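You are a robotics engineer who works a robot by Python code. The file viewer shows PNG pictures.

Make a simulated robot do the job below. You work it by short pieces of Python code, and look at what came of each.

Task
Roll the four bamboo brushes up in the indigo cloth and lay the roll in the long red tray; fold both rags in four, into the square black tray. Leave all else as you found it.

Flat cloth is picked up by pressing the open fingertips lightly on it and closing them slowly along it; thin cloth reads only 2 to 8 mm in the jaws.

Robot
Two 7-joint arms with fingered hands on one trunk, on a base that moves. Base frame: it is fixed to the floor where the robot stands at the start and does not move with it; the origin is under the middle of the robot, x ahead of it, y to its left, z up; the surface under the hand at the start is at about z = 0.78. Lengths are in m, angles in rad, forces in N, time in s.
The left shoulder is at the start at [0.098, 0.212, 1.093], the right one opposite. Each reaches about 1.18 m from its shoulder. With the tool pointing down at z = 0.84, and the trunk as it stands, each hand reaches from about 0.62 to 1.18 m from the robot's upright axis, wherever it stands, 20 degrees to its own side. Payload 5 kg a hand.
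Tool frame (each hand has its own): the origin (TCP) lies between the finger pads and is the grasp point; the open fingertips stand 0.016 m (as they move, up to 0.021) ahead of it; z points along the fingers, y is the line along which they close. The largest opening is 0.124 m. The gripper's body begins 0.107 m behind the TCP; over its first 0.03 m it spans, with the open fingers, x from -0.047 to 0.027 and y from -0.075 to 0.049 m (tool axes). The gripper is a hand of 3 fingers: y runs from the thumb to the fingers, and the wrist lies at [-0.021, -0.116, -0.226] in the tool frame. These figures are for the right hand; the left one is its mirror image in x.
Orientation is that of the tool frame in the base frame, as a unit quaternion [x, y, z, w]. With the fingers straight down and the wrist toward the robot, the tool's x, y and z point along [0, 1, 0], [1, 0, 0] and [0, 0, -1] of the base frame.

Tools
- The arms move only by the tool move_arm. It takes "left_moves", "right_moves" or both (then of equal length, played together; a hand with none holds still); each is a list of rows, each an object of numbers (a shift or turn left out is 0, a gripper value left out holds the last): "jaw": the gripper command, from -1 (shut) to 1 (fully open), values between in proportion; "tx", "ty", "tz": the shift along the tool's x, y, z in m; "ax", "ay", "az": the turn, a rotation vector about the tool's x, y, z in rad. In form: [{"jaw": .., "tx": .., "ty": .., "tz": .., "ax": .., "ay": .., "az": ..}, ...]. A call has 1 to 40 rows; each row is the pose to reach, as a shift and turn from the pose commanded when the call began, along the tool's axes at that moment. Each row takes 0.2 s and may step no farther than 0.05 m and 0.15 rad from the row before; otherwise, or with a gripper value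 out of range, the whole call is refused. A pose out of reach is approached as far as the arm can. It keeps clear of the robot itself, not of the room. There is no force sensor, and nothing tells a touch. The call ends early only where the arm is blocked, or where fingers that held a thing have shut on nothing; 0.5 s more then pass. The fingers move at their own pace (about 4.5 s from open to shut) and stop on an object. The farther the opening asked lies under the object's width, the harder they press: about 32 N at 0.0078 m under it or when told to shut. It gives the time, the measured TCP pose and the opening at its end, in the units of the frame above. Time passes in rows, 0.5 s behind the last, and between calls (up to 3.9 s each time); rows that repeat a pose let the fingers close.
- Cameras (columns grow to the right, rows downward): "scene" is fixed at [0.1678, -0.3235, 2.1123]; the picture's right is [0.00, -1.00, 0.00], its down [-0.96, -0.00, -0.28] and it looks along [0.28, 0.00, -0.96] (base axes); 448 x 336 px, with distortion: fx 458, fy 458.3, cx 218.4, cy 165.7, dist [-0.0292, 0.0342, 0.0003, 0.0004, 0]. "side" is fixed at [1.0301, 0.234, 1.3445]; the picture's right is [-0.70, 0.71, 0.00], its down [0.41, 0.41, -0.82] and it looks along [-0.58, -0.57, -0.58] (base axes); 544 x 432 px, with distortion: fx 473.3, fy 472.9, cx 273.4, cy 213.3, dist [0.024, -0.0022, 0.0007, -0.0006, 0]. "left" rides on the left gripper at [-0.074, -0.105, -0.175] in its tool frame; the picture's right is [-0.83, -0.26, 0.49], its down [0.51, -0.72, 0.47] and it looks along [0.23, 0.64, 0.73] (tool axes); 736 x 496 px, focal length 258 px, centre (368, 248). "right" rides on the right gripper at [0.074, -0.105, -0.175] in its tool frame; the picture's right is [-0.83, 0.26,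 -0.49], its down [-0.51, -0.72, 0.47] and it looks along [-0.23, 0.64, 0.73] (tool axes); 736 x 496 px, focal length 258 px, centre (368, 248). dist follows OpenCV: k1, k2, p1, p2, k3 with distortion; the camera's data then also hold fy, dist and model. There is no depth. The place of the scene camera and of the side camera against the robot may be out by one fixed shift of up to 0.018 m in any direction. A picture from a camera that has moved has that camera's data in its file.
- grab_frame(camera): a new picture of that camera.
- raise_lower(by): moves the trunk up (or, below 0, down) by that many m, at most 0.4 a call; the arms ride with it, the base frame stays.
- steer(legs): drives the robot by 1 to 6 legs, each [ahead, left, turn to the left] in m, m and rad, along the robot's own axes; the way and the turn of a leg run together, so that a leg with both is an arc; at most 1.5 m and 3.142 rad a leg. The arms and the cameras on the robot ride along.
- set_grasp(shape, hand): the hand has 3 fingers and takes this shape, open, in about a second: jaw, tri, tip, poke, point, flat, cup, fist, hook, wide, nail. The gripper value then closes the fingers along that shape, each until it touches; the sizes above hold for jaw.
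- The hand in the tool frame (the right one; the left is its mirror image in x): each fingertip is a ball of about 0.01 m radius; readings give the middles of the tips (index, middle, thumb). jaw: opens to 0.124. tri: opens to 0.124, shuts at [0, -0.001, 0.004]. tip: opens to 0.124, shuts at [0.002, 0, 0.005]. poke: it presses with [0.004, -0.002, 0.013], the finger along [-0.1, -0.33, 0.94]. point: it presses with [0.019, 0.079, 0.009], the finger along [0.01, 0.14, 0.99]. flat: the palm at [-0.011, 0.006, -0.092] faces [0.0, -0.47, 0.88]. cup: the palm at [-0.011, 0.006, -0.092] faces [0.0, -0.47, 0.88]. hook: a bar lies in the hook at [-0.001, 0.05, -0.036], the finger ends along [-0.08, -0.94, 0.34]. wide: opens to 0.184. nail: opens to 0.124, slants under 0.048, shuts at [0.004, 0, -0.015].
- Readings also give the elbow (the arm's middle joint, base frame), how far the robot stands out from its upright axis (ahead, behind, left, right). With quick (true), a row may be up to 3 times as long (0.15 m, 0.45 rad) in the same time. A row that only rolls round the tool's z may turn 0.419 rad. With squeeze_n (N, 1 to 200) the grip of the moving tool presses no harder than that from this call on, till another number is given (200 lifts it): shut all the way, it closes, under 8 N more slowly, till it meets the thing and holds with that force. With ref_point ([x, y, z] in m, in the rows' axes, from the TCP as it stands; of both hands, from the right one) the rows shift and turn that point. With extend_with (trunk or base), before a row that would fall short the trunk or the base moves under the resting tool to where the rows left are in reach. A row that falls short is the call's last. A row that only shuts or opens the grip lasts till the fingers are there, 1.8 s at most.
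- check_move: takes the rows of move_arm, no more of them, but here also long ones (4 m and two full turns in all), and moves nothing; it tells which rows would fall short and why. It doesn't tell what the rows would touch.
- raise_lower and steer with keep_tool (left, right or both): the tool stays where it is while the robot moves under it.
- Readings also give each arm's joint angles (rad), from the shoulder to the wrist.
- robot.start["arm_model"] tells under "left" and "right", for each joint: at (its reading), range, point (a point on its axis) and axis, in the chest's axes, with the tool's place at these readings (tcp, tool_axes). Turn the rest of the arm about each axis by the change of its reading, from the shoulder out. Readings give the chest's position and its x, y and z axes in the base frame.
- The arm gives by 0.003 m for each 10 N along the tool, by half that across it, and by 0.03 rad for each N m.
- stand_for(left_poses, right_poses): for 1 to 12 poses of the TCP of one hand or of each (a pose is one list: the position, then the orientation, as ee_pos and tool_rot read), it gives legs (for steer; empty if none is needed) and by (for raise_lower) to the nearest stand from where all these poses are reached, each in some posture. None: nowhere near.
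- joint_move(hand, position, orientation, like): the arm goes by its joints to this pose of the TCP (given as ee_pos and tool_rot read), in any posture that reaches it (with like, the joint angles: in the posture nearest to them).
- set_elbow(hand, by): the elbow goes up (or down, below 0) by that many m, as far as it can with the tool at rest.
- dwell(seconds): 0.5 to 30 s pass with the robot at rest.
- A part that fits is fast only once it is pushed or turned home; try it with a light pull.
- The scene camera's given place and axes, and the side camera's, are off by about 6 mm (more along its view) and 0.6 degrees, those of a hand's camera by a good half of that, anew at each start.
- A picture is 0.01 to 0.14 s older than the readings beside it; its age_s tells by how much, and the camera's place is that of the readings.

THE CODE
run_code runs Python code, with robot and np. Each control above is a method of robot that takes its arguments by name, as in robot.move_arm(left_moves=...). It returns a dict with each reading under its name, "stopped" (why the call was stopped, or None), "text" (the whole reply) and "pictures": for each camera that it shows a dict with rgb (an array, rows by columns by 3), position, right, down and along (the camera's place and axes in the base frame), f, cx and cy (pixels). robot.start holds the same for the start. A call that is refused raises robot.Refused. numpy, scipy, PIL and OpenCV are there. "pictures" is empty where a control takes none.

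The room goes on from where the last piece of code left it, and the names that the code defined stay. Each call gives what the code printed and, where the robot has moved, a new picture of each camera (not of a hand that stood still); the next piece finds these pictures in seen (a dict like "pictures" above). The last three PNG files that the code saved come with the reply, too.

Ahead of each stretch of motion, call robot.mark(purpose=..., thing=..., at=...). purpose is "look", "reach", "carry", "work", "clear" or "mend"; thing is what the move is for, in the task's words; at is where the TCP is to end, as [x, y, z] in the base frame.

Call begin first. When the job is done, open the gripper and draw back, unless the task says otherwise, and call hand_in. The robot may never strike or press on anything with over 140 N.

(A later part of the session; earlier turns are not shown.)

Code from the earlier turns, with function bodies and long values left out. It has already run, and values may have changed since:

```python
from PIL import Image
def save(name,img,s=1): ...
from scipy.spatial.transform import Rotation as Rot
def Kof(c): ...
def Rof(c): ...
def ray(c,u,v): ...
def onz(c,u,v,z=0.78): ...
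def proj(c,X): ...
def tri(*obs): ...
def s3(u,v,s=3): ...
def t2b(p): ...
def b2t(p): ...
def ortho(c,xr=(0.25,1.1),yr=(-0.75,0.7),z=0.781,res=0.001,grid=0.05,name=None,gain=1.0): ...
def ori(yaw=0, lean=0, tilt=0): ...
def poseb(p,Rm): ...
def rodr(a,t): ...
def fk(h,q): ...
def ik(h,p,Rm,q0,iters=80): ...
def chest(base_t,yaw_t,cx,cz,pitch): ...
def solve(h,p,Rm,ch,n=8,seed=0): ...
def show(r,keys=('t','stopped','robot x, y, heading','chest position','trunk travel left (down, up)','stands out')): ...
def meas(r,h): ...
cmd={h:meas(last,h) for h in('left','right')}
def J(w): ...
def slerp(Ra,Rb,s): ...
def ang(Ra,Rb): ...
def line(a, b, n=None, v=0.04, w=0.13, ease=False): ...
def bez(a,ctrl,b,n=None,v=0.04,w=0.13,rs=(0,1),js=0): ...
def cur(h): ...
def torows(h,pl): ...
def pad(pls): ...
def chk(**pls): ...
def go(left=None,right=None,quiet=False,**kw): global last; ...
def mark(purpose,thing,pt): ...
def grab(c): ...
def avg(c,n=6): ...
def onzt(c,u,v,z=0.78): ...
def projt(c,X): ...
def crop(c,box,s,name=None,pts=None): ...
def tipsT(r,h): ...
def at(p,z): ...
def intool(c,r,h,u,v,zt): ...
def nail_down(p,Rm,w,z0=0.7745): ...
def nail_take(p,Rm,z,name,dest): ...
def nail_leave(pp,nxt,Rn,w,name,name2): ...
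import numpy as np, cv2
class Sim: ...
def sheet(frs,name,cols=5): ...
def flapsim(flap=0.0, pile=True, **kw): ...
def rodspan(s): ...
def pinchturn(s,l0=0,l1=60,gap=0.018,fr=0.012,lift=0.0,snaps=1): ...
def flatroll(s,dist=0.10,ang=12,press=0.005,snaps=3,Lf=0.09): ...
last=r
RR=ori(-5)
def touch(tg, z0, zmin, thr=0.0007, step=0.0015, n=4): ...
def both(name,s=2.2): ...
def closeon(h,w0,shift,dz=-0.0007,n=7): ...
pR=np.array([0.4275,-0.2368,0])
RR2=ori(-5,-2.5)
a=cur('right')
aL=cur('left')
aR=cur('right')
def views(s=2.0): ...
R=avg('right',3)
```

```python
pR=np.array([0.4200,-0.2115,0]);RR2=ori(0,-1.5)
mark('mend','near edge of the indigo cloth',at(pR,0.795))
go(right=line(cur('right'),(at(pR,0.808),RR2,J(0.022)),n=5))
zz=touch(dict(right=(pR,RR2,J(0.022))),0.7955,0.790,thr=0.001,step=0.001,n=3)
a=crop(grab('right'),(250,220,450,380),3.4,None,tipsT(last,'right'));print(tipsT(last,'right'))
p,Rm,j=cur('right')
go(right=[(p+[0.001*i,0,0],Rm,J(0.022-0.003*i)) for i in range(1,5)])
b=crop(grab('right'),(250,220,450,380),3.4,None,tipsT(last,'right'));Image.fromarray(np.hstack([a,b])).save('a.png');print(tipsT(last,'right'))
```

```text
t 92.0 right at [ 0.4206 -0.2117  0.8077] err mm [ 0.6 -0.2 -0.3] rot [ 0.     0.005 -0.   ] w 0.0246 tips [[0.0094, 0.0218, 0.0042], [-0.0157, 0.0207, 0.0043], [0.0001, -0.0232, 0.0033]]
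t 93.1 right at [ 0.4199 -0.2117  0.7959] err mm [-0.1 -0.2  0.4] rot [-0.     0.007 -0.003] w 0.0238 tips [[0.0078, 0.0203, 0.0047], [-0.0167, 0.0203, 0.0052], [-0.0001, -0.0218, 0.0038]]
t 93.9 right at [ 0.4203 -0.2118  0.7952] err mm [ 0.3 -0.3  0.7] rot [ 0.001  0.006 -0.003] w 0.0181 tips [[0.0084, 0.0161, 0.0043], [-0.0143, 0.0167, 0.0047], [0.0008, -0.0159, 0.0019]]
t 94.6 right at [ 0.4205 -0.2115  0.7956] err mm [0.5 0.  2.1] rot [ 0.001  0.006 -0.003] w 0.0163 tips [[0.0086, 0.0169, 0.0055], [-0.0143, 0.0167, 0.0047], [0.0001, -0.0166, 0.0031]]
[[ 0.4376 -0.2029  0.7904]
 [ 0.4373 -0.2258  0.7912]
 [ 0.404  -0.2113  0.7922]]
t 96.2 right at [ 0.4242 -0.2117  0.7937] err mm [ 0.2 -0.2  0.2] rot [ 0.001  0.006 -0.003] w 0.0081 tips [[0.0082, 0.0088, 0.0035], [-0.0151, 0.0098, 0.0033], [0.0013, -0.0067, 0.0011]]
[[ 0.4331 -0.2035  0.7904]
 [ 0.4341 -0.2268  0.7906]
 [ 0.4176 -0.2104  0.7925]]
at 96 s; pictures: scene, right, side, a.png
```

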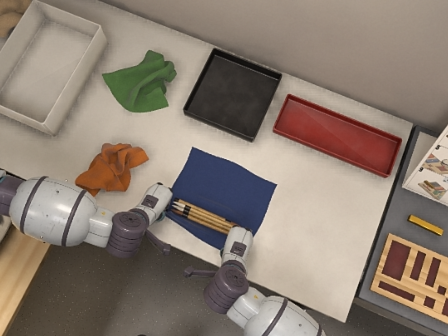

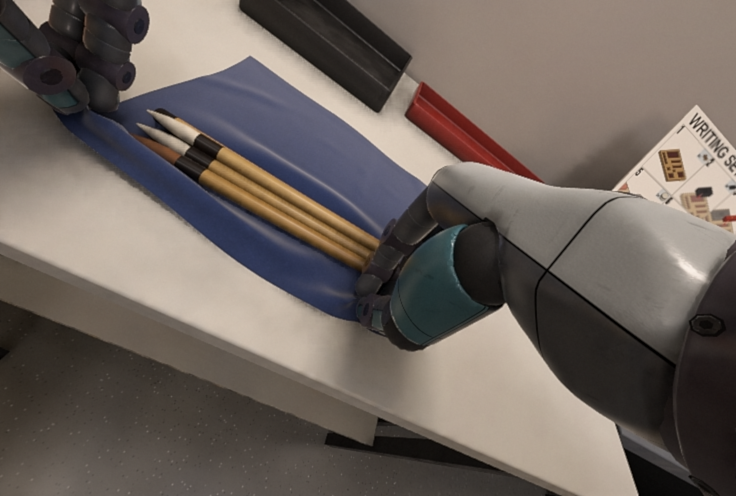

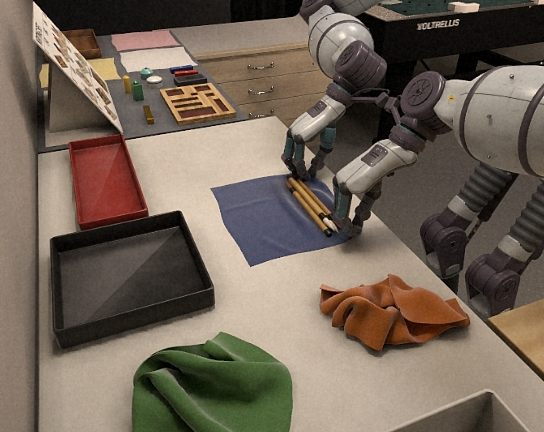

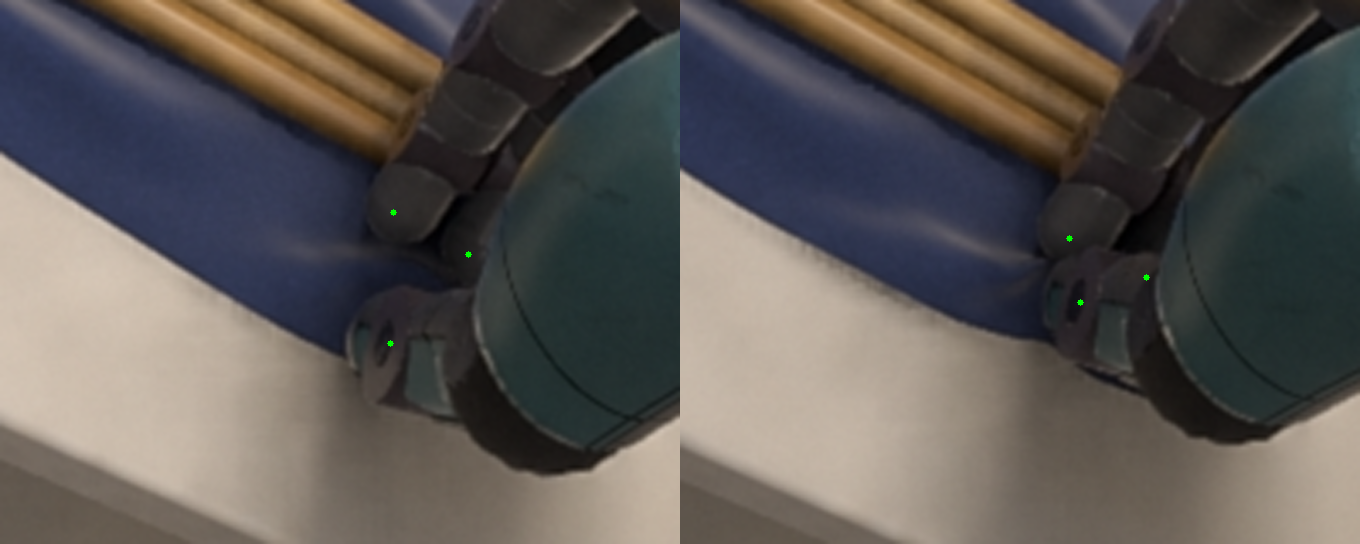

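```python
p,Rm,j=cur('right')
go(right=[(p+[0.002,0,0],Rm,J(0.004)),(p+[0.003,0,0],Rm,-1),(p+[0.003,0,0],Rm,-1)])
mark('work','fold the cloth edge over the brushes',[0.485,-0.212,0.812])
aR=cur('right')
go(right=line(aR,(aR[0]+[0.002,0,0.018],aR[1],-1),n=3))
views()
```

```text
t 97.8 right at [ 0.4272 -0.2116  0.7943] err mm [ 0.2 -0.1  0.8] rot [ 0.     0.005 -0.003] w 0.0 tips [[0.0115, 0.0059, 0.0045], [-0.0147, 0.0039, 0.0025], [-0.0014, -0.0021, 0.0001]]
t 99.0 right at [ 0.4295 -0.2115  0.8116] err mm [0.5 0.  0.1] rot [ 0.001  0.006 -0.   ] w 0.0 tips [[0.0115, 0.0059, 0.0045], [-0.0147, 0.0039, 0.0025], [-0.0014, -0.0021, 0.0001]]
at 99 s; pictures: scene, right, side, a.png, b.png
```

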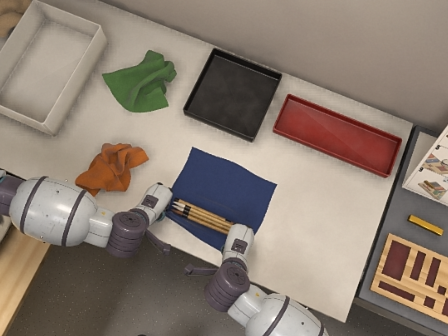

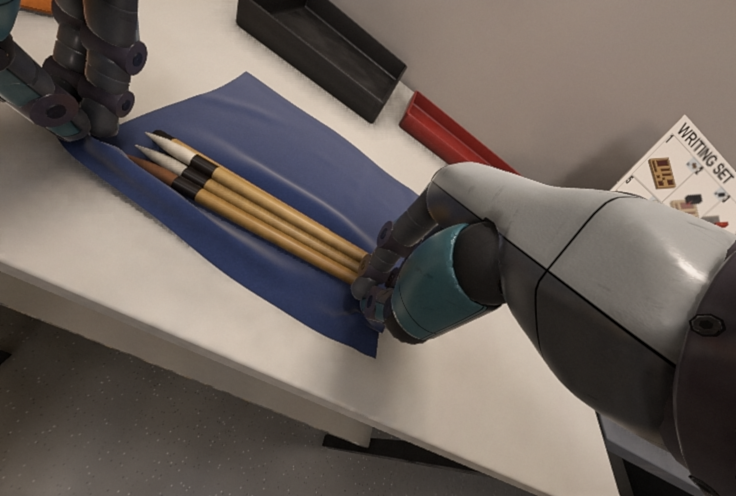

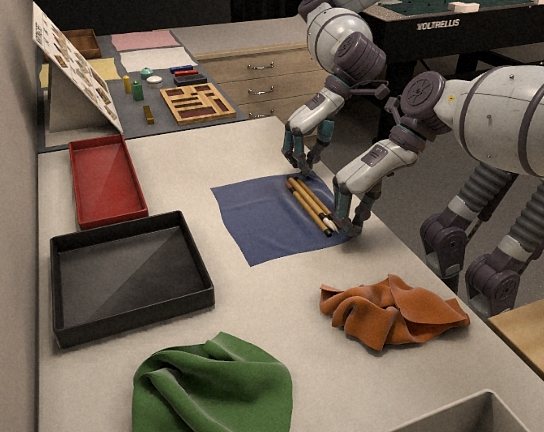

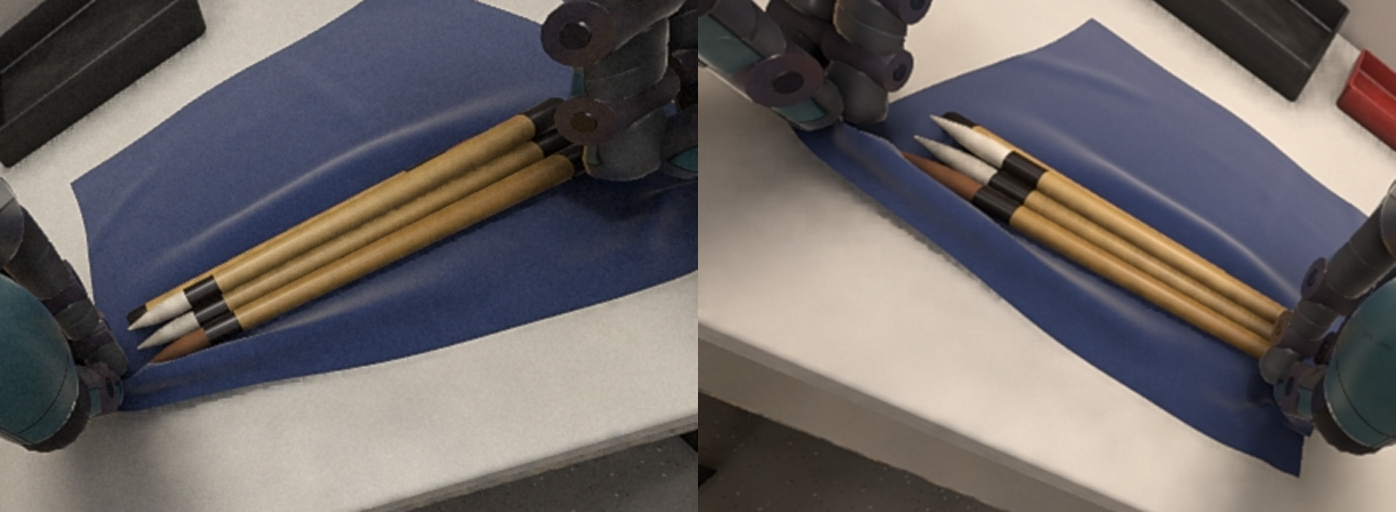

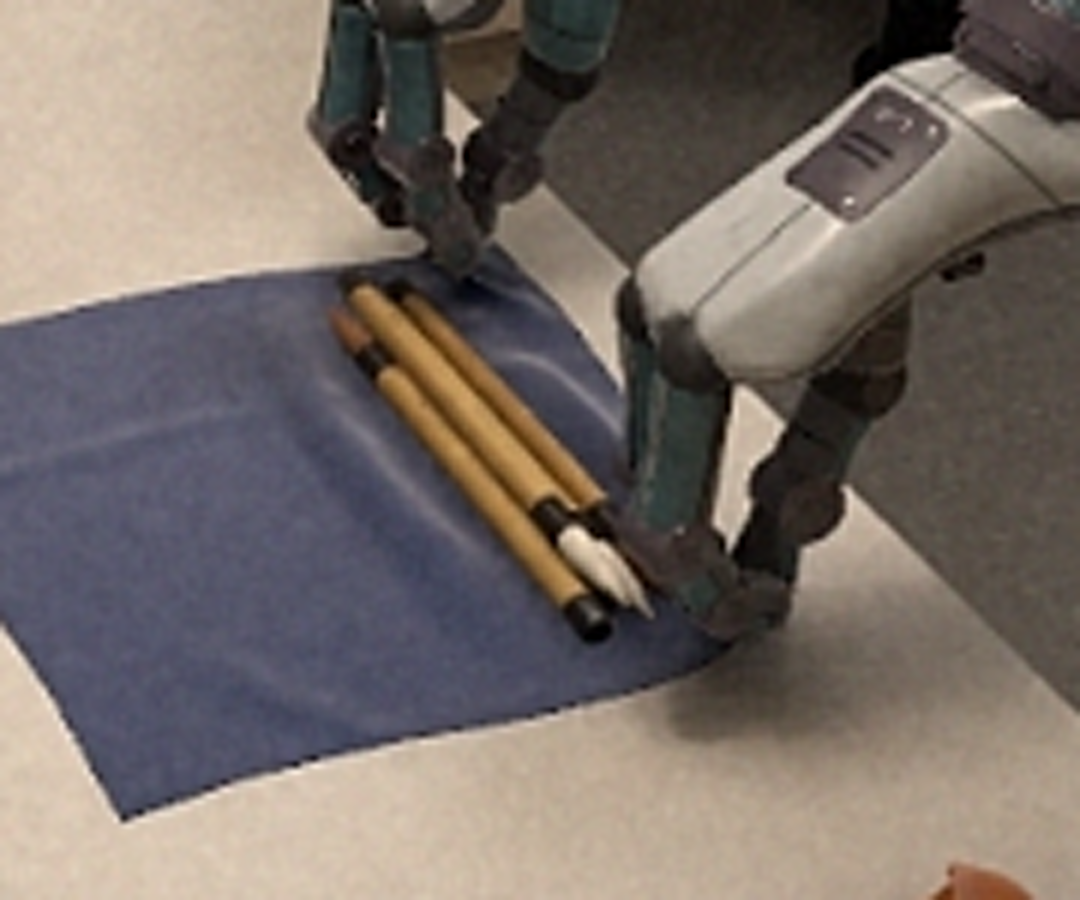

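```python
RR2=ori(-16,-1.2)
idx=np.array([0.460,-0.2305,0]);pR=idx-RR2@np.array([0.0085,0.030,0]);print(pR,pR+RR2@np.array([0,-0.031,0]))
mark('mend','near right corner of the indigo cloth',at(pR,0.795))
go(right=line(cur('right'),(at(pR,0.813),RR2,J(0.041)),n=7))
print(tipsT(last,'right'))
R=avg('right',3);ortho(R,xr=(0.35,0.52),yr=(-0.3,-0.05),z=0.7815,res=0.00025,grid=0.02,name='o1.png');
```

```text
[ 0.4288 -0.2304 -0.0006] [ 0.399  -0.2219 -0.0013]
t 100.8 right at [ 0.4294 -0.2304  0.8127] err mm [ 0.6 -0.  -0.3] rot [0.004 0.006 0.001] w 0.0394 tips [[0.008, 0.03, 0.0048], [-0.0158, 0.0311, 0.0052], [0.0002, -0.0313, 0.0039]]
[[ 0.4605 -0.231   0.8083]
 [ 0.455  -0.2542  0.8079]
 [ 0.3994 -0.2217  0.8084]]
at 102 s; pictures: scene, right, side, o1.png
```

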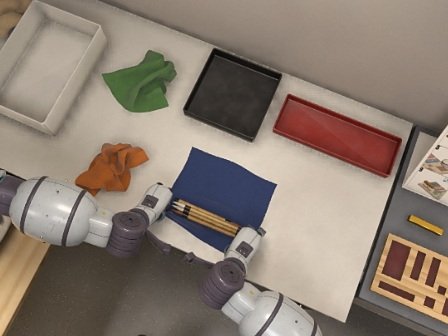

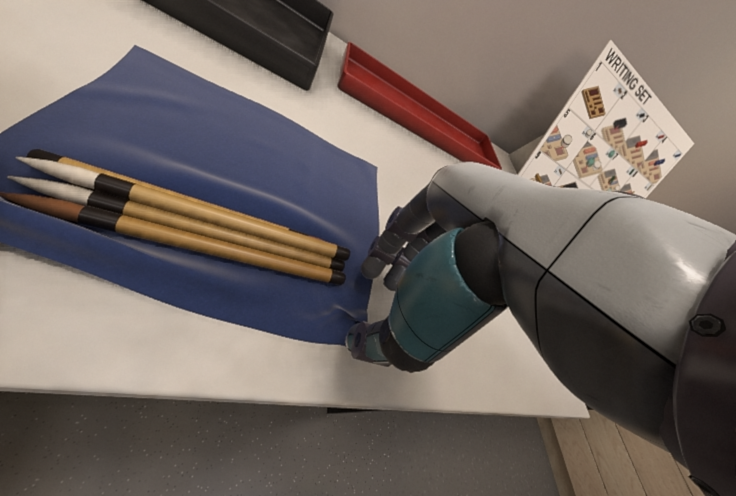

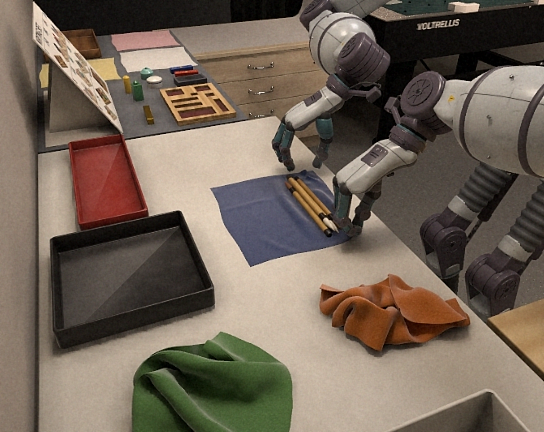

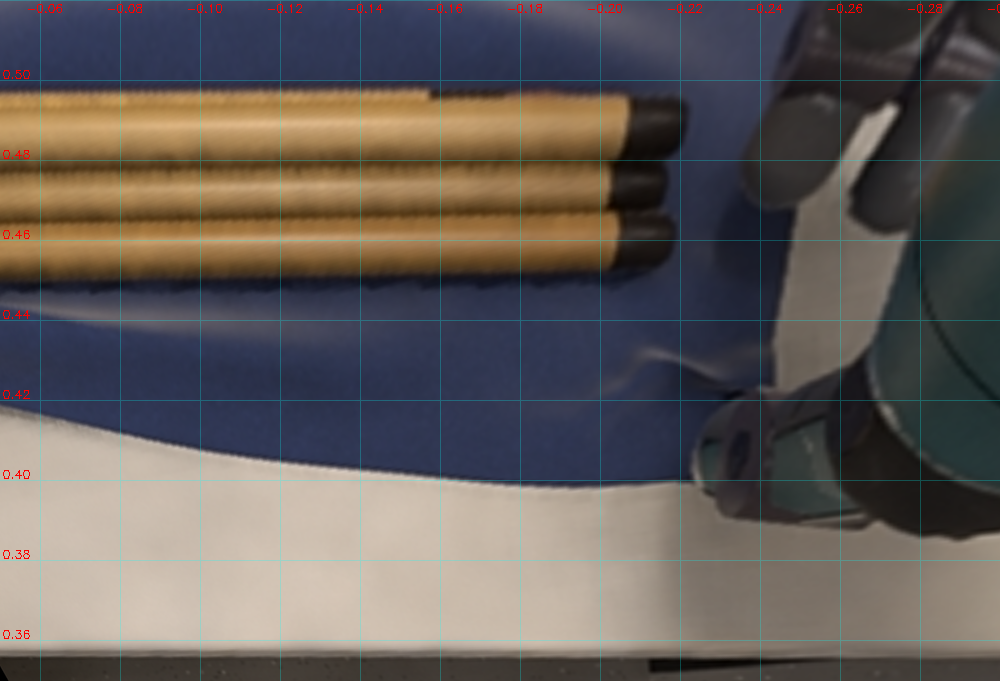

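```python
pR=np.array([0.4340,-0.2302,0])
mark('reach','near right corner of the indigo cloth',at(pR,0.795))
go(right=line(cur('right'),(at(pR,0.7946),RR2,J(0.041)),n=4,ease=True))
a=crop(grab('right'),(250,220,450,380),3.4,None,tipsT(last,'right'));print(tipsT(last,'right'))
sh=RR2@np.array([0,0.012,0]);sh[2]=0
go(right=closeon('right',0.041,sh+[0,0.002,0],dz=-0.0012,n=10))
b=crop(grab('right'),(250,220,450,380),3.4,None,tipsT(last,'right'));Image.fromarray(np.hstack([a,b])).save('a.png');print(tipsT(last,'right'))
```

```text
t 102.8 right at [ 0.4346 -0.2306  0.7964] err mm [ 0.6 -0.4  1.8] rot [0.002 0.007 0.001] w 0.0396 tips [[0.008, 0.03, 0.0048], [-0.0158, 0.0311, 0.0052], [-0.0002, -0.0318, 0.0041]]
[[ 0.4657 -0.2311  0.792 ]
 [ 0.4602 -0.2543  0.7916]
 [ 0.404  -0.222   0.7919]]
t 105.7 right at [ 0.4453 -0.2316  0.7945] err mm [-0.2 -0.1  1.1] rot [0.003 0.004 0.004] w 0.003 tips [[0.0117, 0.0105, 0.004], [-0.014, 0.0068, 0.0013], [-0.0004, -0.0013, 0.0006]]
[[ 0.4587 -0.2233  0.7907]
 [ 0.4481 -0.247   0.7933]
 [ 0.444  -0.2317  0.7939]]
at 106 s; pictures: scene, right, side, a.png
```

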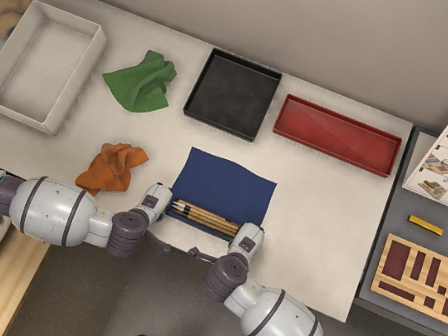

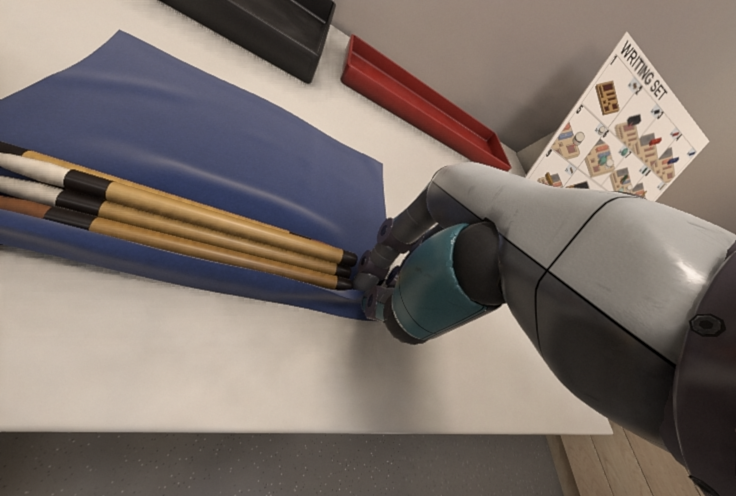

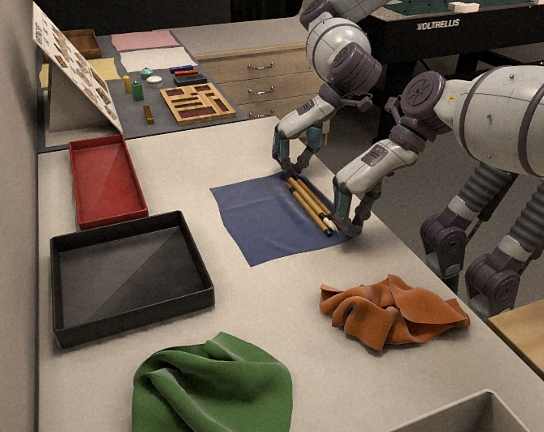

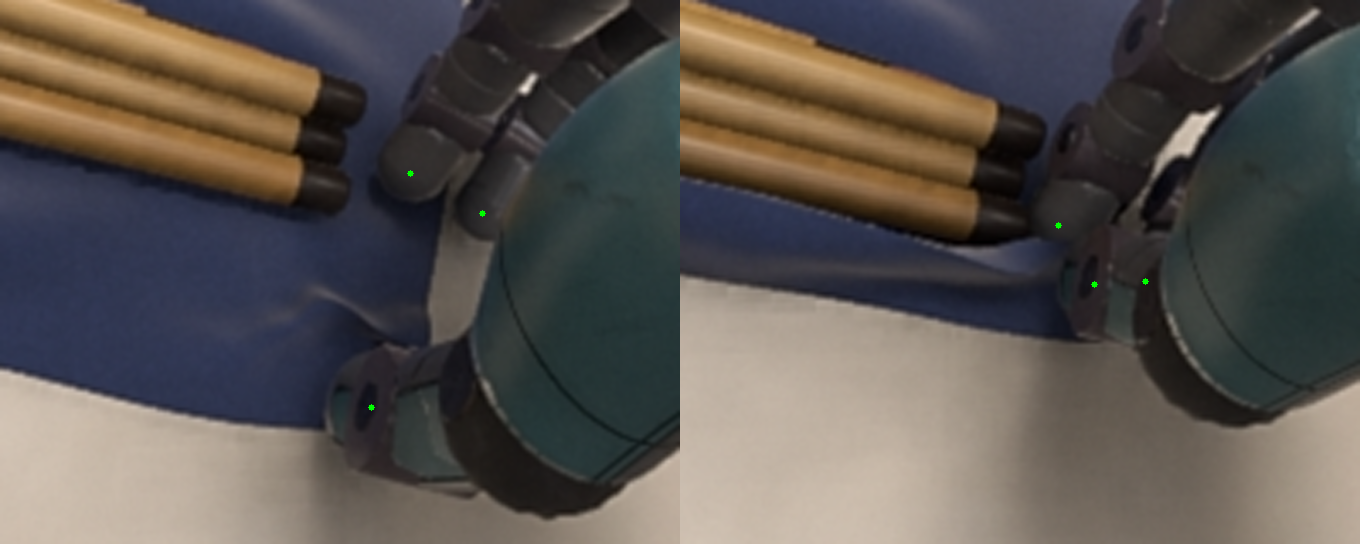

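```python
def Ry(d): return Rot.from_euler('y',d,degrees=True).as_matrix()
def Rz(d): return Rot.from_euler('z',d,degrees=True).as_matrix()
def Rx(d): return Rot.from_euler('x',d,degrees=True).as_matrix()
dL=np.array([0.004,0,0.003]);tipc=np.array([0,0.005,0.002])
RLh,RRh=cmd['left'][1].copy(),cmd['right'][1].copy()
YL=(cmd['left'][0]+RLh@tipc)[1];YR=(cmd['right'][0]+RRh@tipc)[1];print(YL,YR)
def edgeposes(x,z,lean,j=-1,out=0):
    a=Ry(lean)@RLh;b=Ry(lean)@RRh
    return (np.array([x,YL+out,z])+dL-a@tipc,a,j),(np.array([x,YR-out,z])-b@tipc,b,j)
def edgepath(wps,n=3,j=-1):
    l=[cur('left')];r=[cur('right')]
    for w in wps:
        a,b=edgeposes(*w[:3],j,*w[3:]);l+=line(l[-1],a,n=n);r+=line(r[-1],b,n=n)
    return l[1:],r[1:]
mark('work','fold the cloth edge over the brushes',[0.465,-0.232,0.822])
l,rr=edgepath([(0.447,0.809,0),(0.456,0.818,8),(0.468,0.821,15)])
chk(left=l,right=rr)
go(left=l,right=rr);views()
```

```text
0.020935778713738293 -0.23289635239431072
CHECK every row is in reach
left fingertips at the last pose, as now bent (base frame): [[0.445, -0.176, 0.819], [0.448, -0.157, 0.824], [0.436, -0.166, 0.828]]
right fingertips at the last pose, as now bent (base frame): [[0.345, -0.398, 0.816], [0.326, -0.415, 0.822], [0.33, -0.4, 0.824]]
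t 108.3 left at [0.4684 0.0201 0.8268] err mm [ 0.7 -0.4 -0.4] rot [ 0.002 -0.004  0.002] w 0.0012 tips [[-0.0035, 0.0119, 0.0046], [0.0146, 0.0069, 0.0026], [0.0022, -0.0019, -0.0009]]
t 108.3 right at [ 0.4645 -0.2318  0.8234] err mm [ 0.7 -0.3 -0.7] rot [0.003 0.005 0.001] w 0.002 tips [[0.0103, 0.0113, 0.0061], [-0.0148, 0.0063, 0.0013], [-0.0012, -0.0005, -0.0002]]
at 109 s; pictures: scene, right, left, side, a.png, b.png
```

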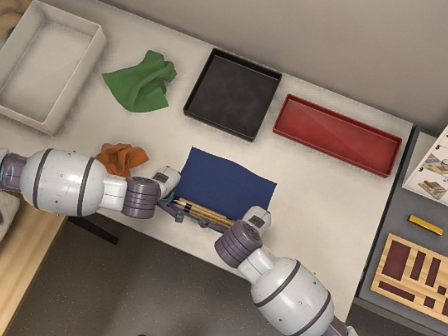

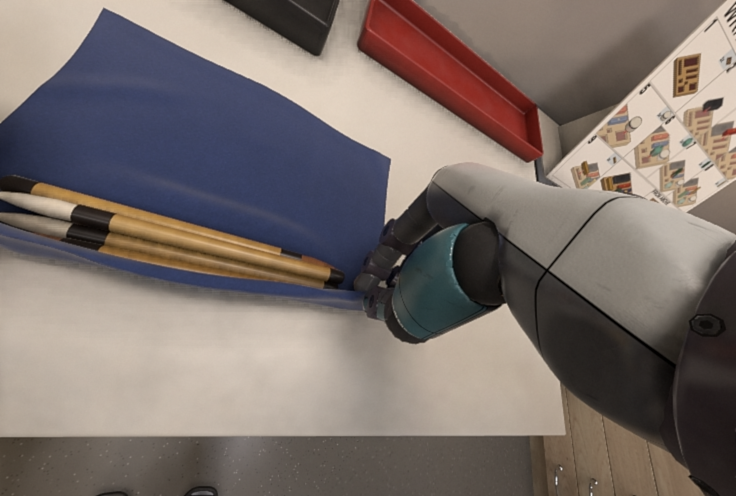

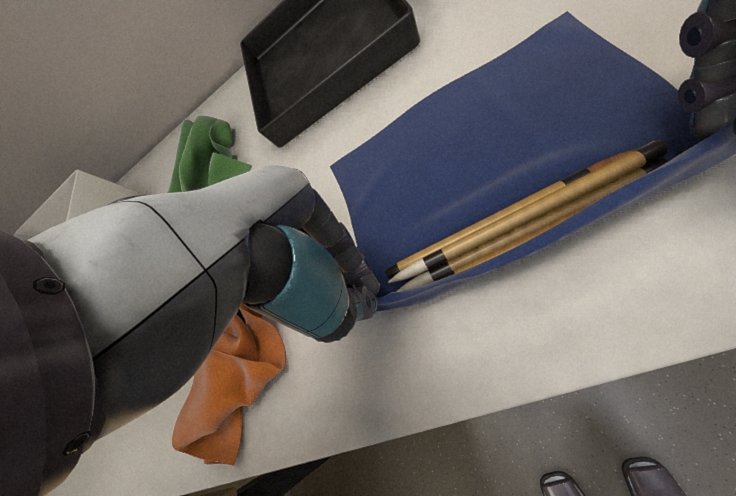

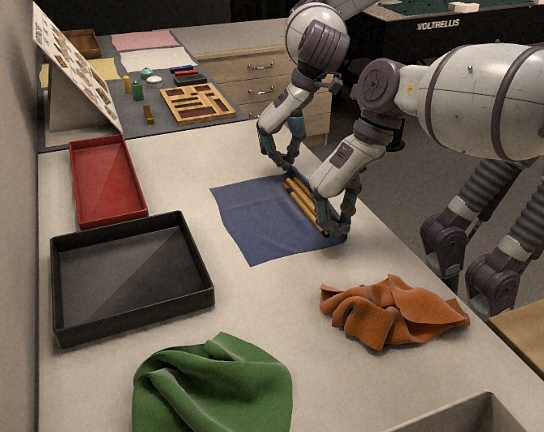

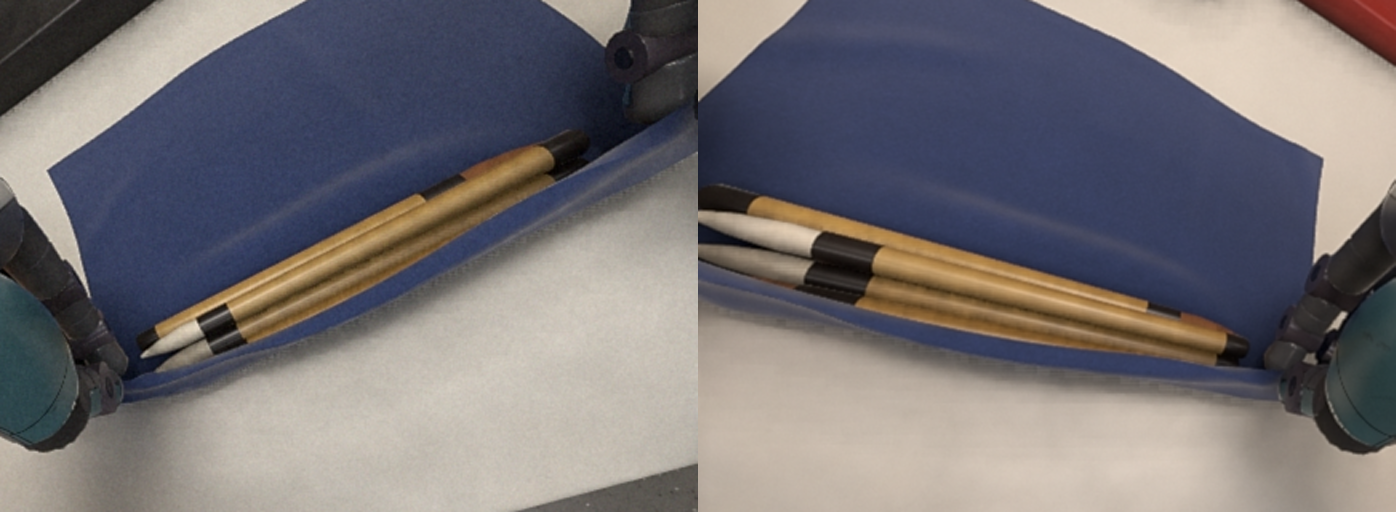

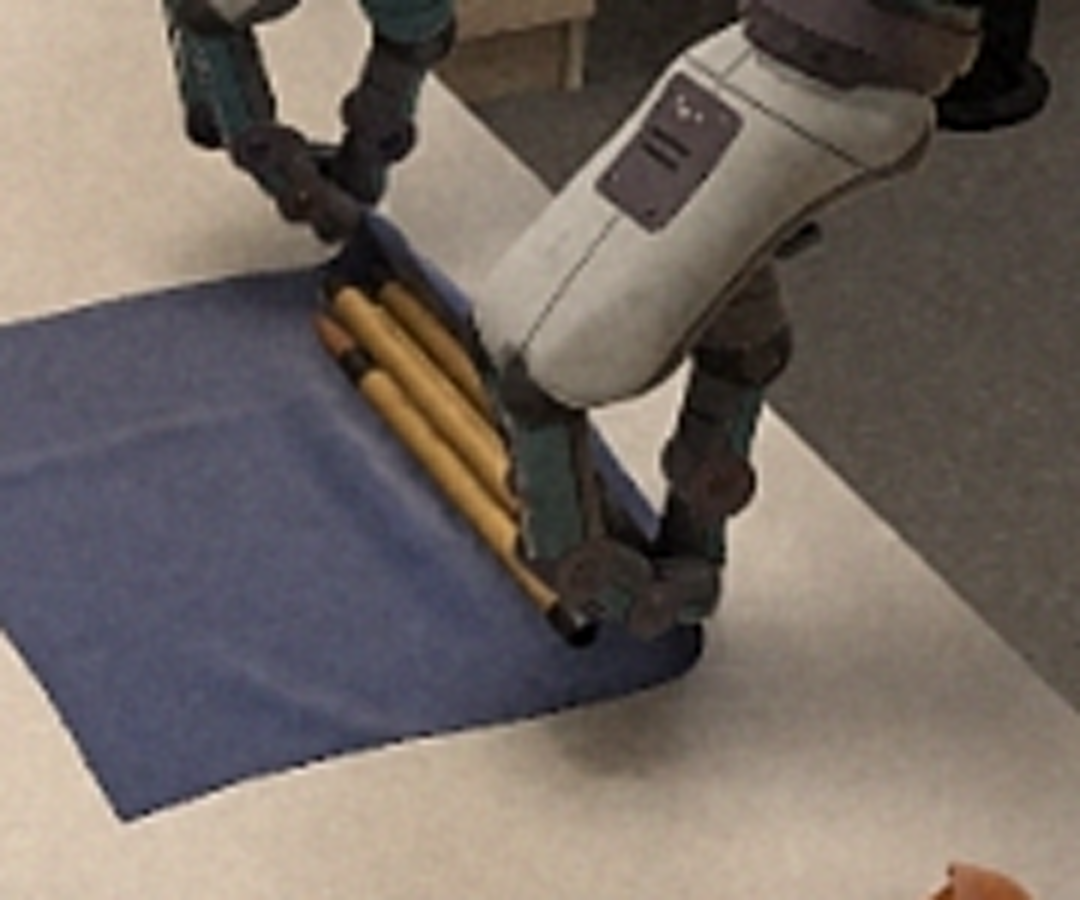

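```python
mark('work','fold the cloth edge over the brushes',[0.495,-0.233,0.82])
l,rr=edgepath([(0.484,0.821,20,0.001),(0.499,0.817,24,0.002)])
chk(left=l,right=rr)
go(left=l,right=rr);views()
```

```text
CHECK every row is in reach
left fingertips at the last pose, as now bent (base frame): [[0.474, -0.186, 0.814], [0.477, -0.167, 0.819], [0.466, -0.176, 0.825]]
right fingertips at the last pose, as now bent (base frame): [[0.373, -0.411, 0.811], [0.355, -0.428, 0.818], [0.359, -0.415, 0.821]]
t 110.5 left at [0.4997 0.0225 0.8241] err mm [0.4 0.  0.2] rot [ 0.002 -0.005  0.   ] w 0.0012 tips [[-0.0035, 0.0119, 0.0046], [0.0146, 0.0069, 0.0026], [0.0022, -0.0019, -0.0009]]
t 110.5 right at [ 0.4959 -0.2342  0.8209] err mm [ 0.5 -0.7  0.2] rot [-0.002  0.002  0.002] w 0.002 tips [[0.0103, 0.0113, 0.0061], [-0.0148, 0.0063, 0.0013], [-0.0012, -0.0005, -0.0002]]
at 111 s; pictures: scene, right, left, side, a.png, b.png
```

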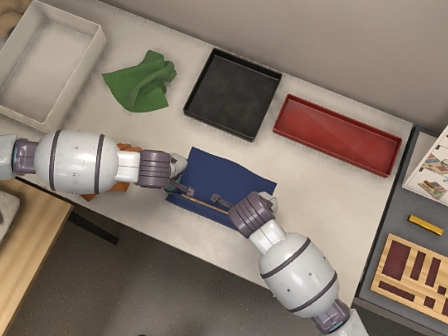

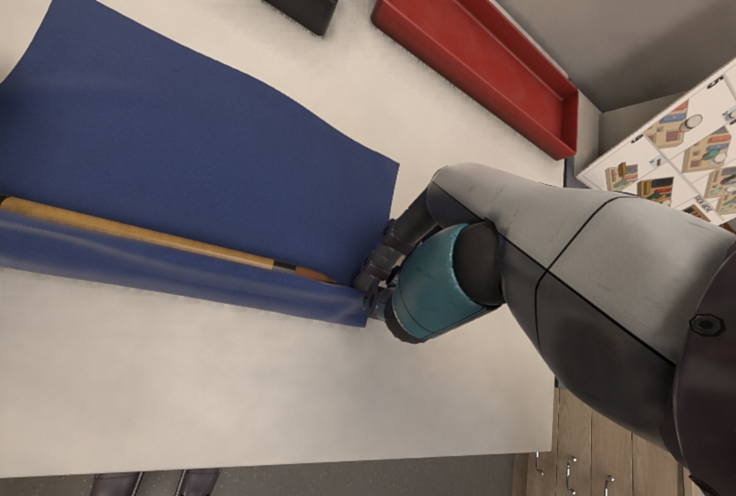

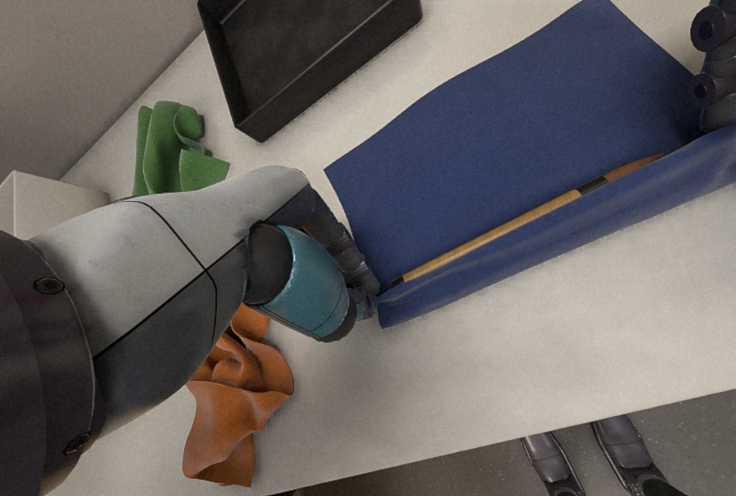

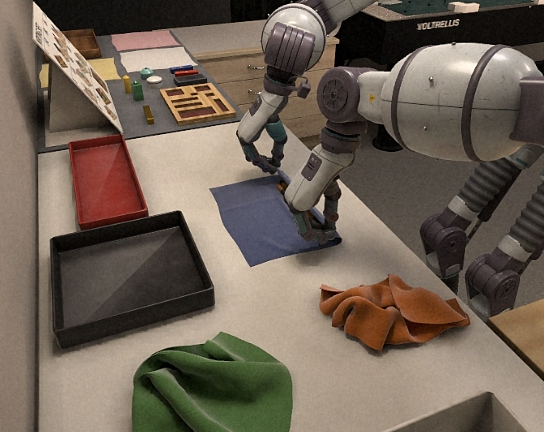

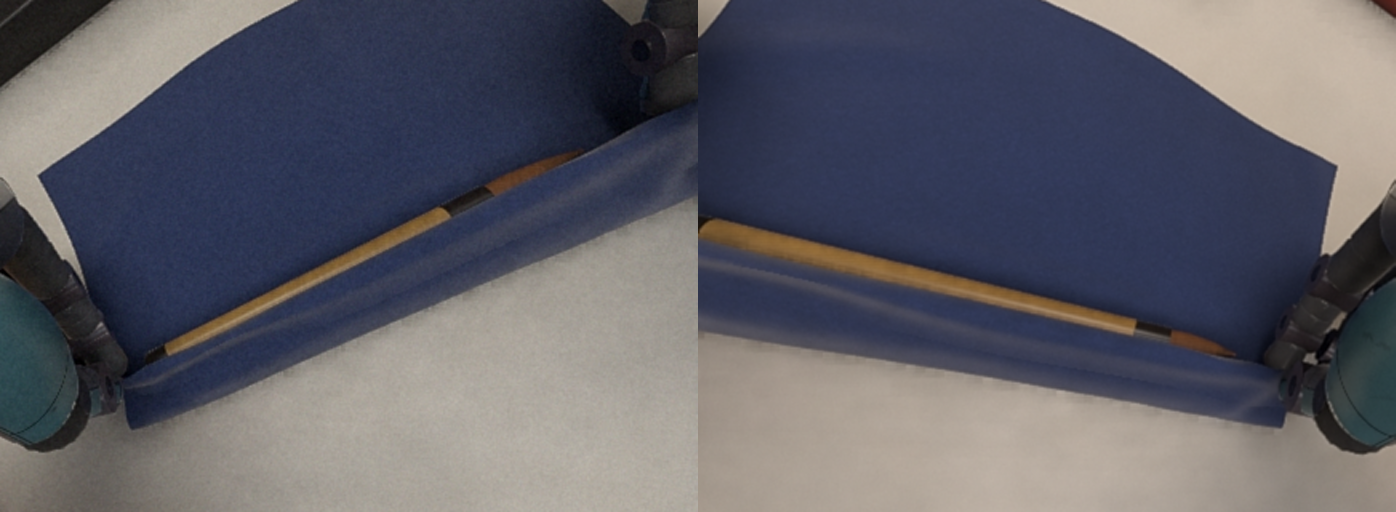

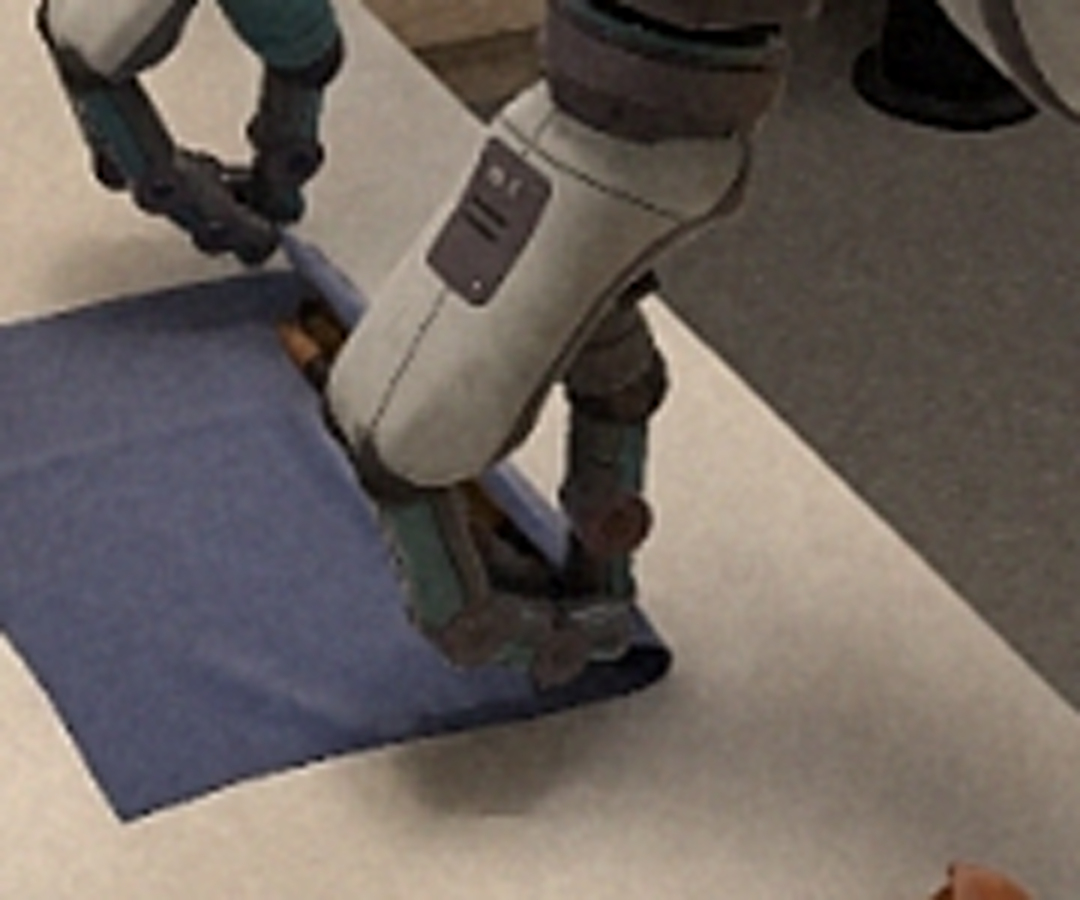

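```python
R=avg('right',4);L=avg('left',4);S=avg('scene',6)
kw=dict(xr=(0.42,0.58),yr=(-0.3,0.08),z=0.786,res=0.0003,grid=0.02,gain=1.5)
Image.fromarray(np.vstack([ortho(L,**kw),ortho(R,**kw)])).save('o1.png')
ortho(S,**kw,name='o2.png')
def enh(im,g=2.0): return np.clip(im.astype(float)*g,0,255).astype(np.uint8)
Image.fromarray(np.vstack([enh(crop(R,(0,180,440,350),3)),enh(crop(L,(296,120,736,340),3))])).save('a.png')
```

```text
at 111 s; pictures: o1.png, o2.png, a.png
```

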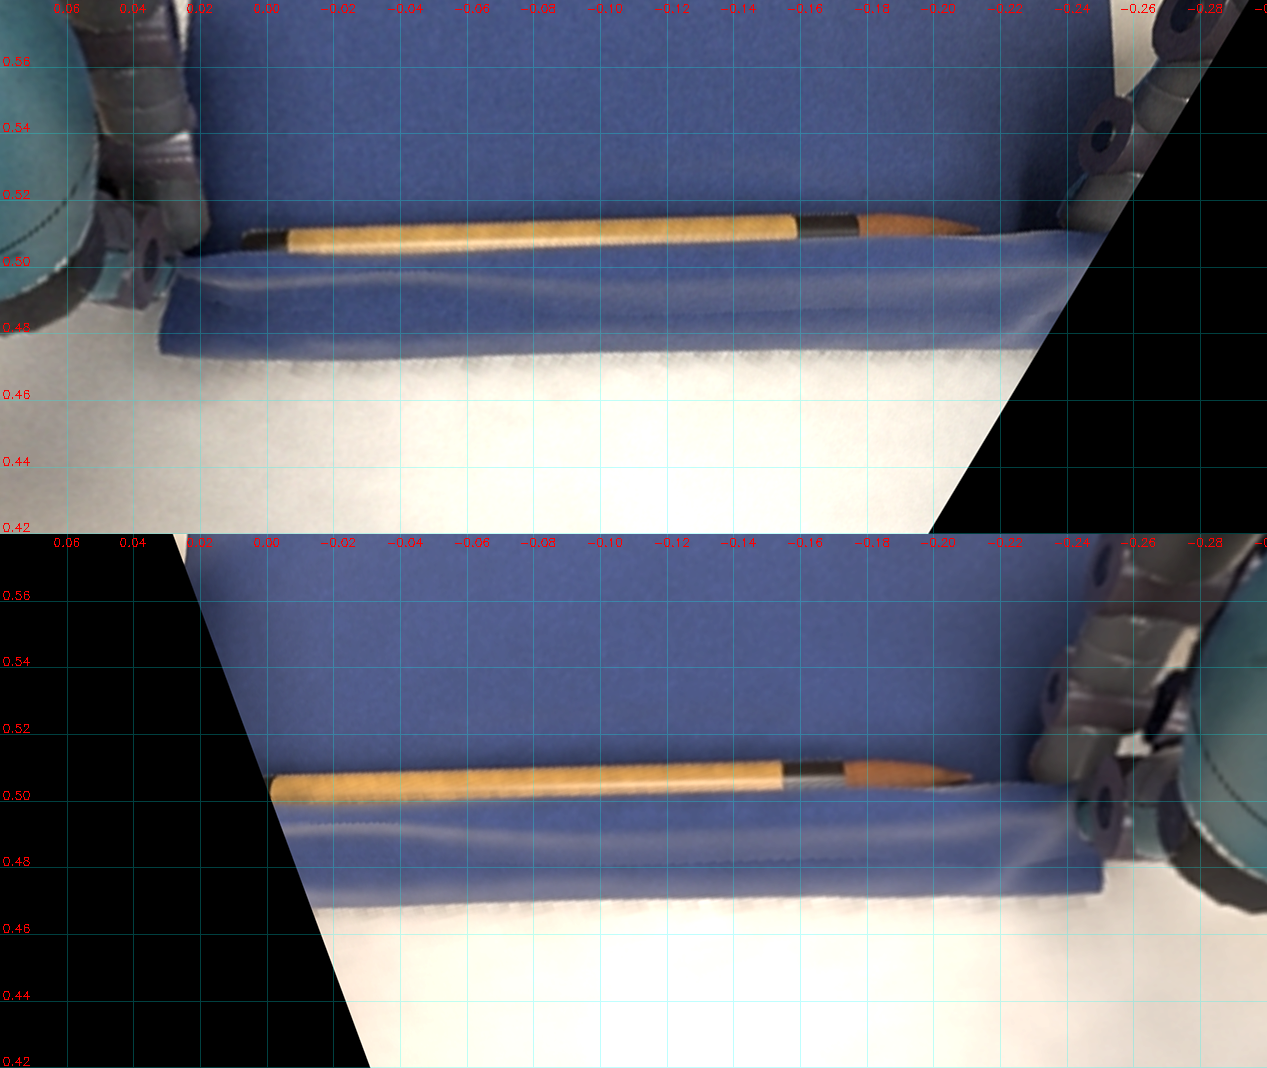

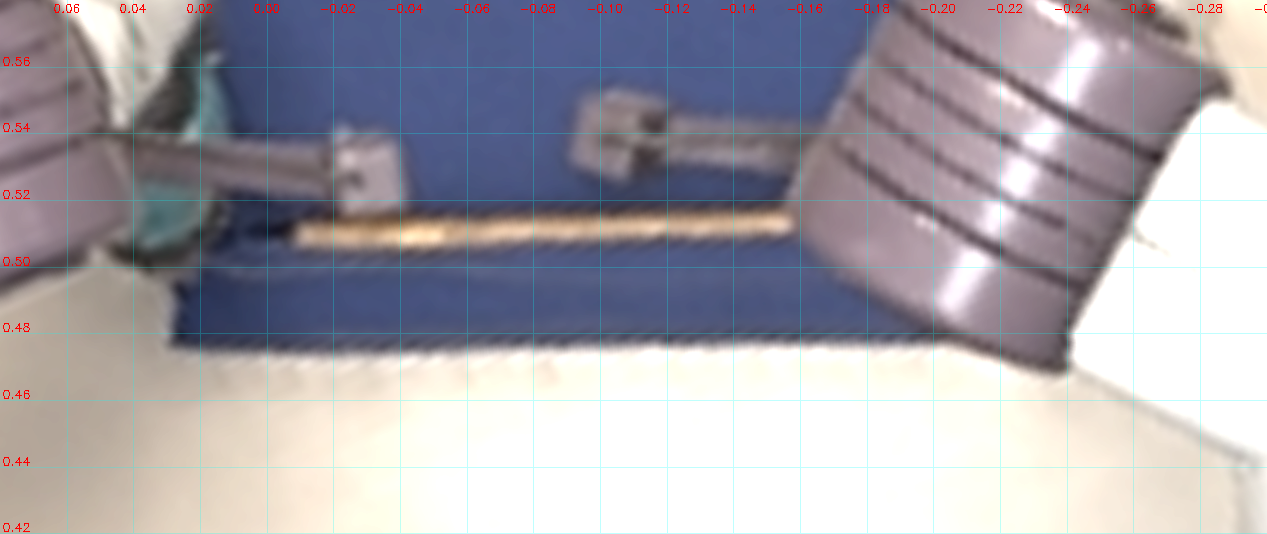

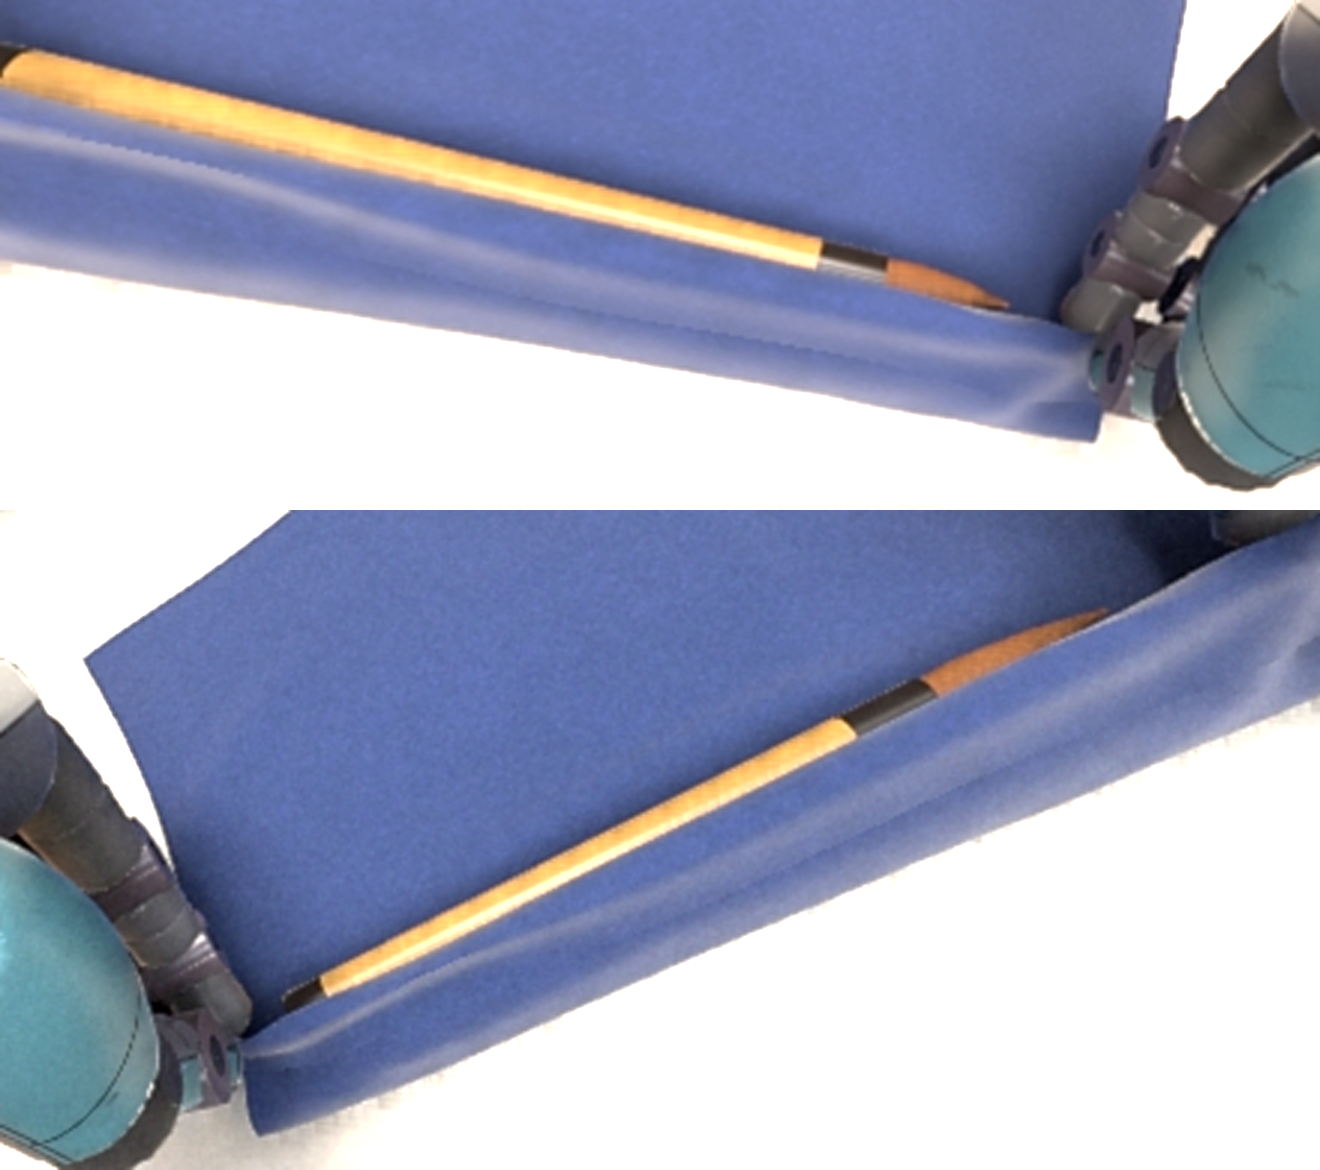

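```python
mark('work','lay the flap over the brushes',[0.506,-0.233,0.81])
l,rr=edgepath([(0.510,0.806,24,0.002)],n=3)
go(left=l,right=rr,quiet=True)
mark('clear','indigo cloth',[0.53,-0.245,0.85])
l,rr=edgepath([(0.514,0.807,20,0.003)],n=4,j=J(0.022))
go(left=l,right=rr);views()
```

```text
t 113.2 left at [0.5144 0.0228 0.813 ] err mm [ 0.4 -0.7 -0.6] rot [-0.     0.002 -0.   ] w 0.0231 tips [[-0.0088, 0.0213, 0.0043], [0.0157, 0.0195, 0.0046], [-0.0003, -0.0221, 0.0037]]
t 113.2 right at [ 0.5106 -0.235   0.8107] err mm [ 0.5 -0.5  0.3] rot [-0.002  0.004  0.001] w 0.0222 tips [[0.0096, 0.0204, 0.0045], [-0.0147, 0.0208, 0.0052], [-0.0004, -0.0216, 0.0039]]
at 113 s; pictures: scene, right, left, side, a.png, b.png
```

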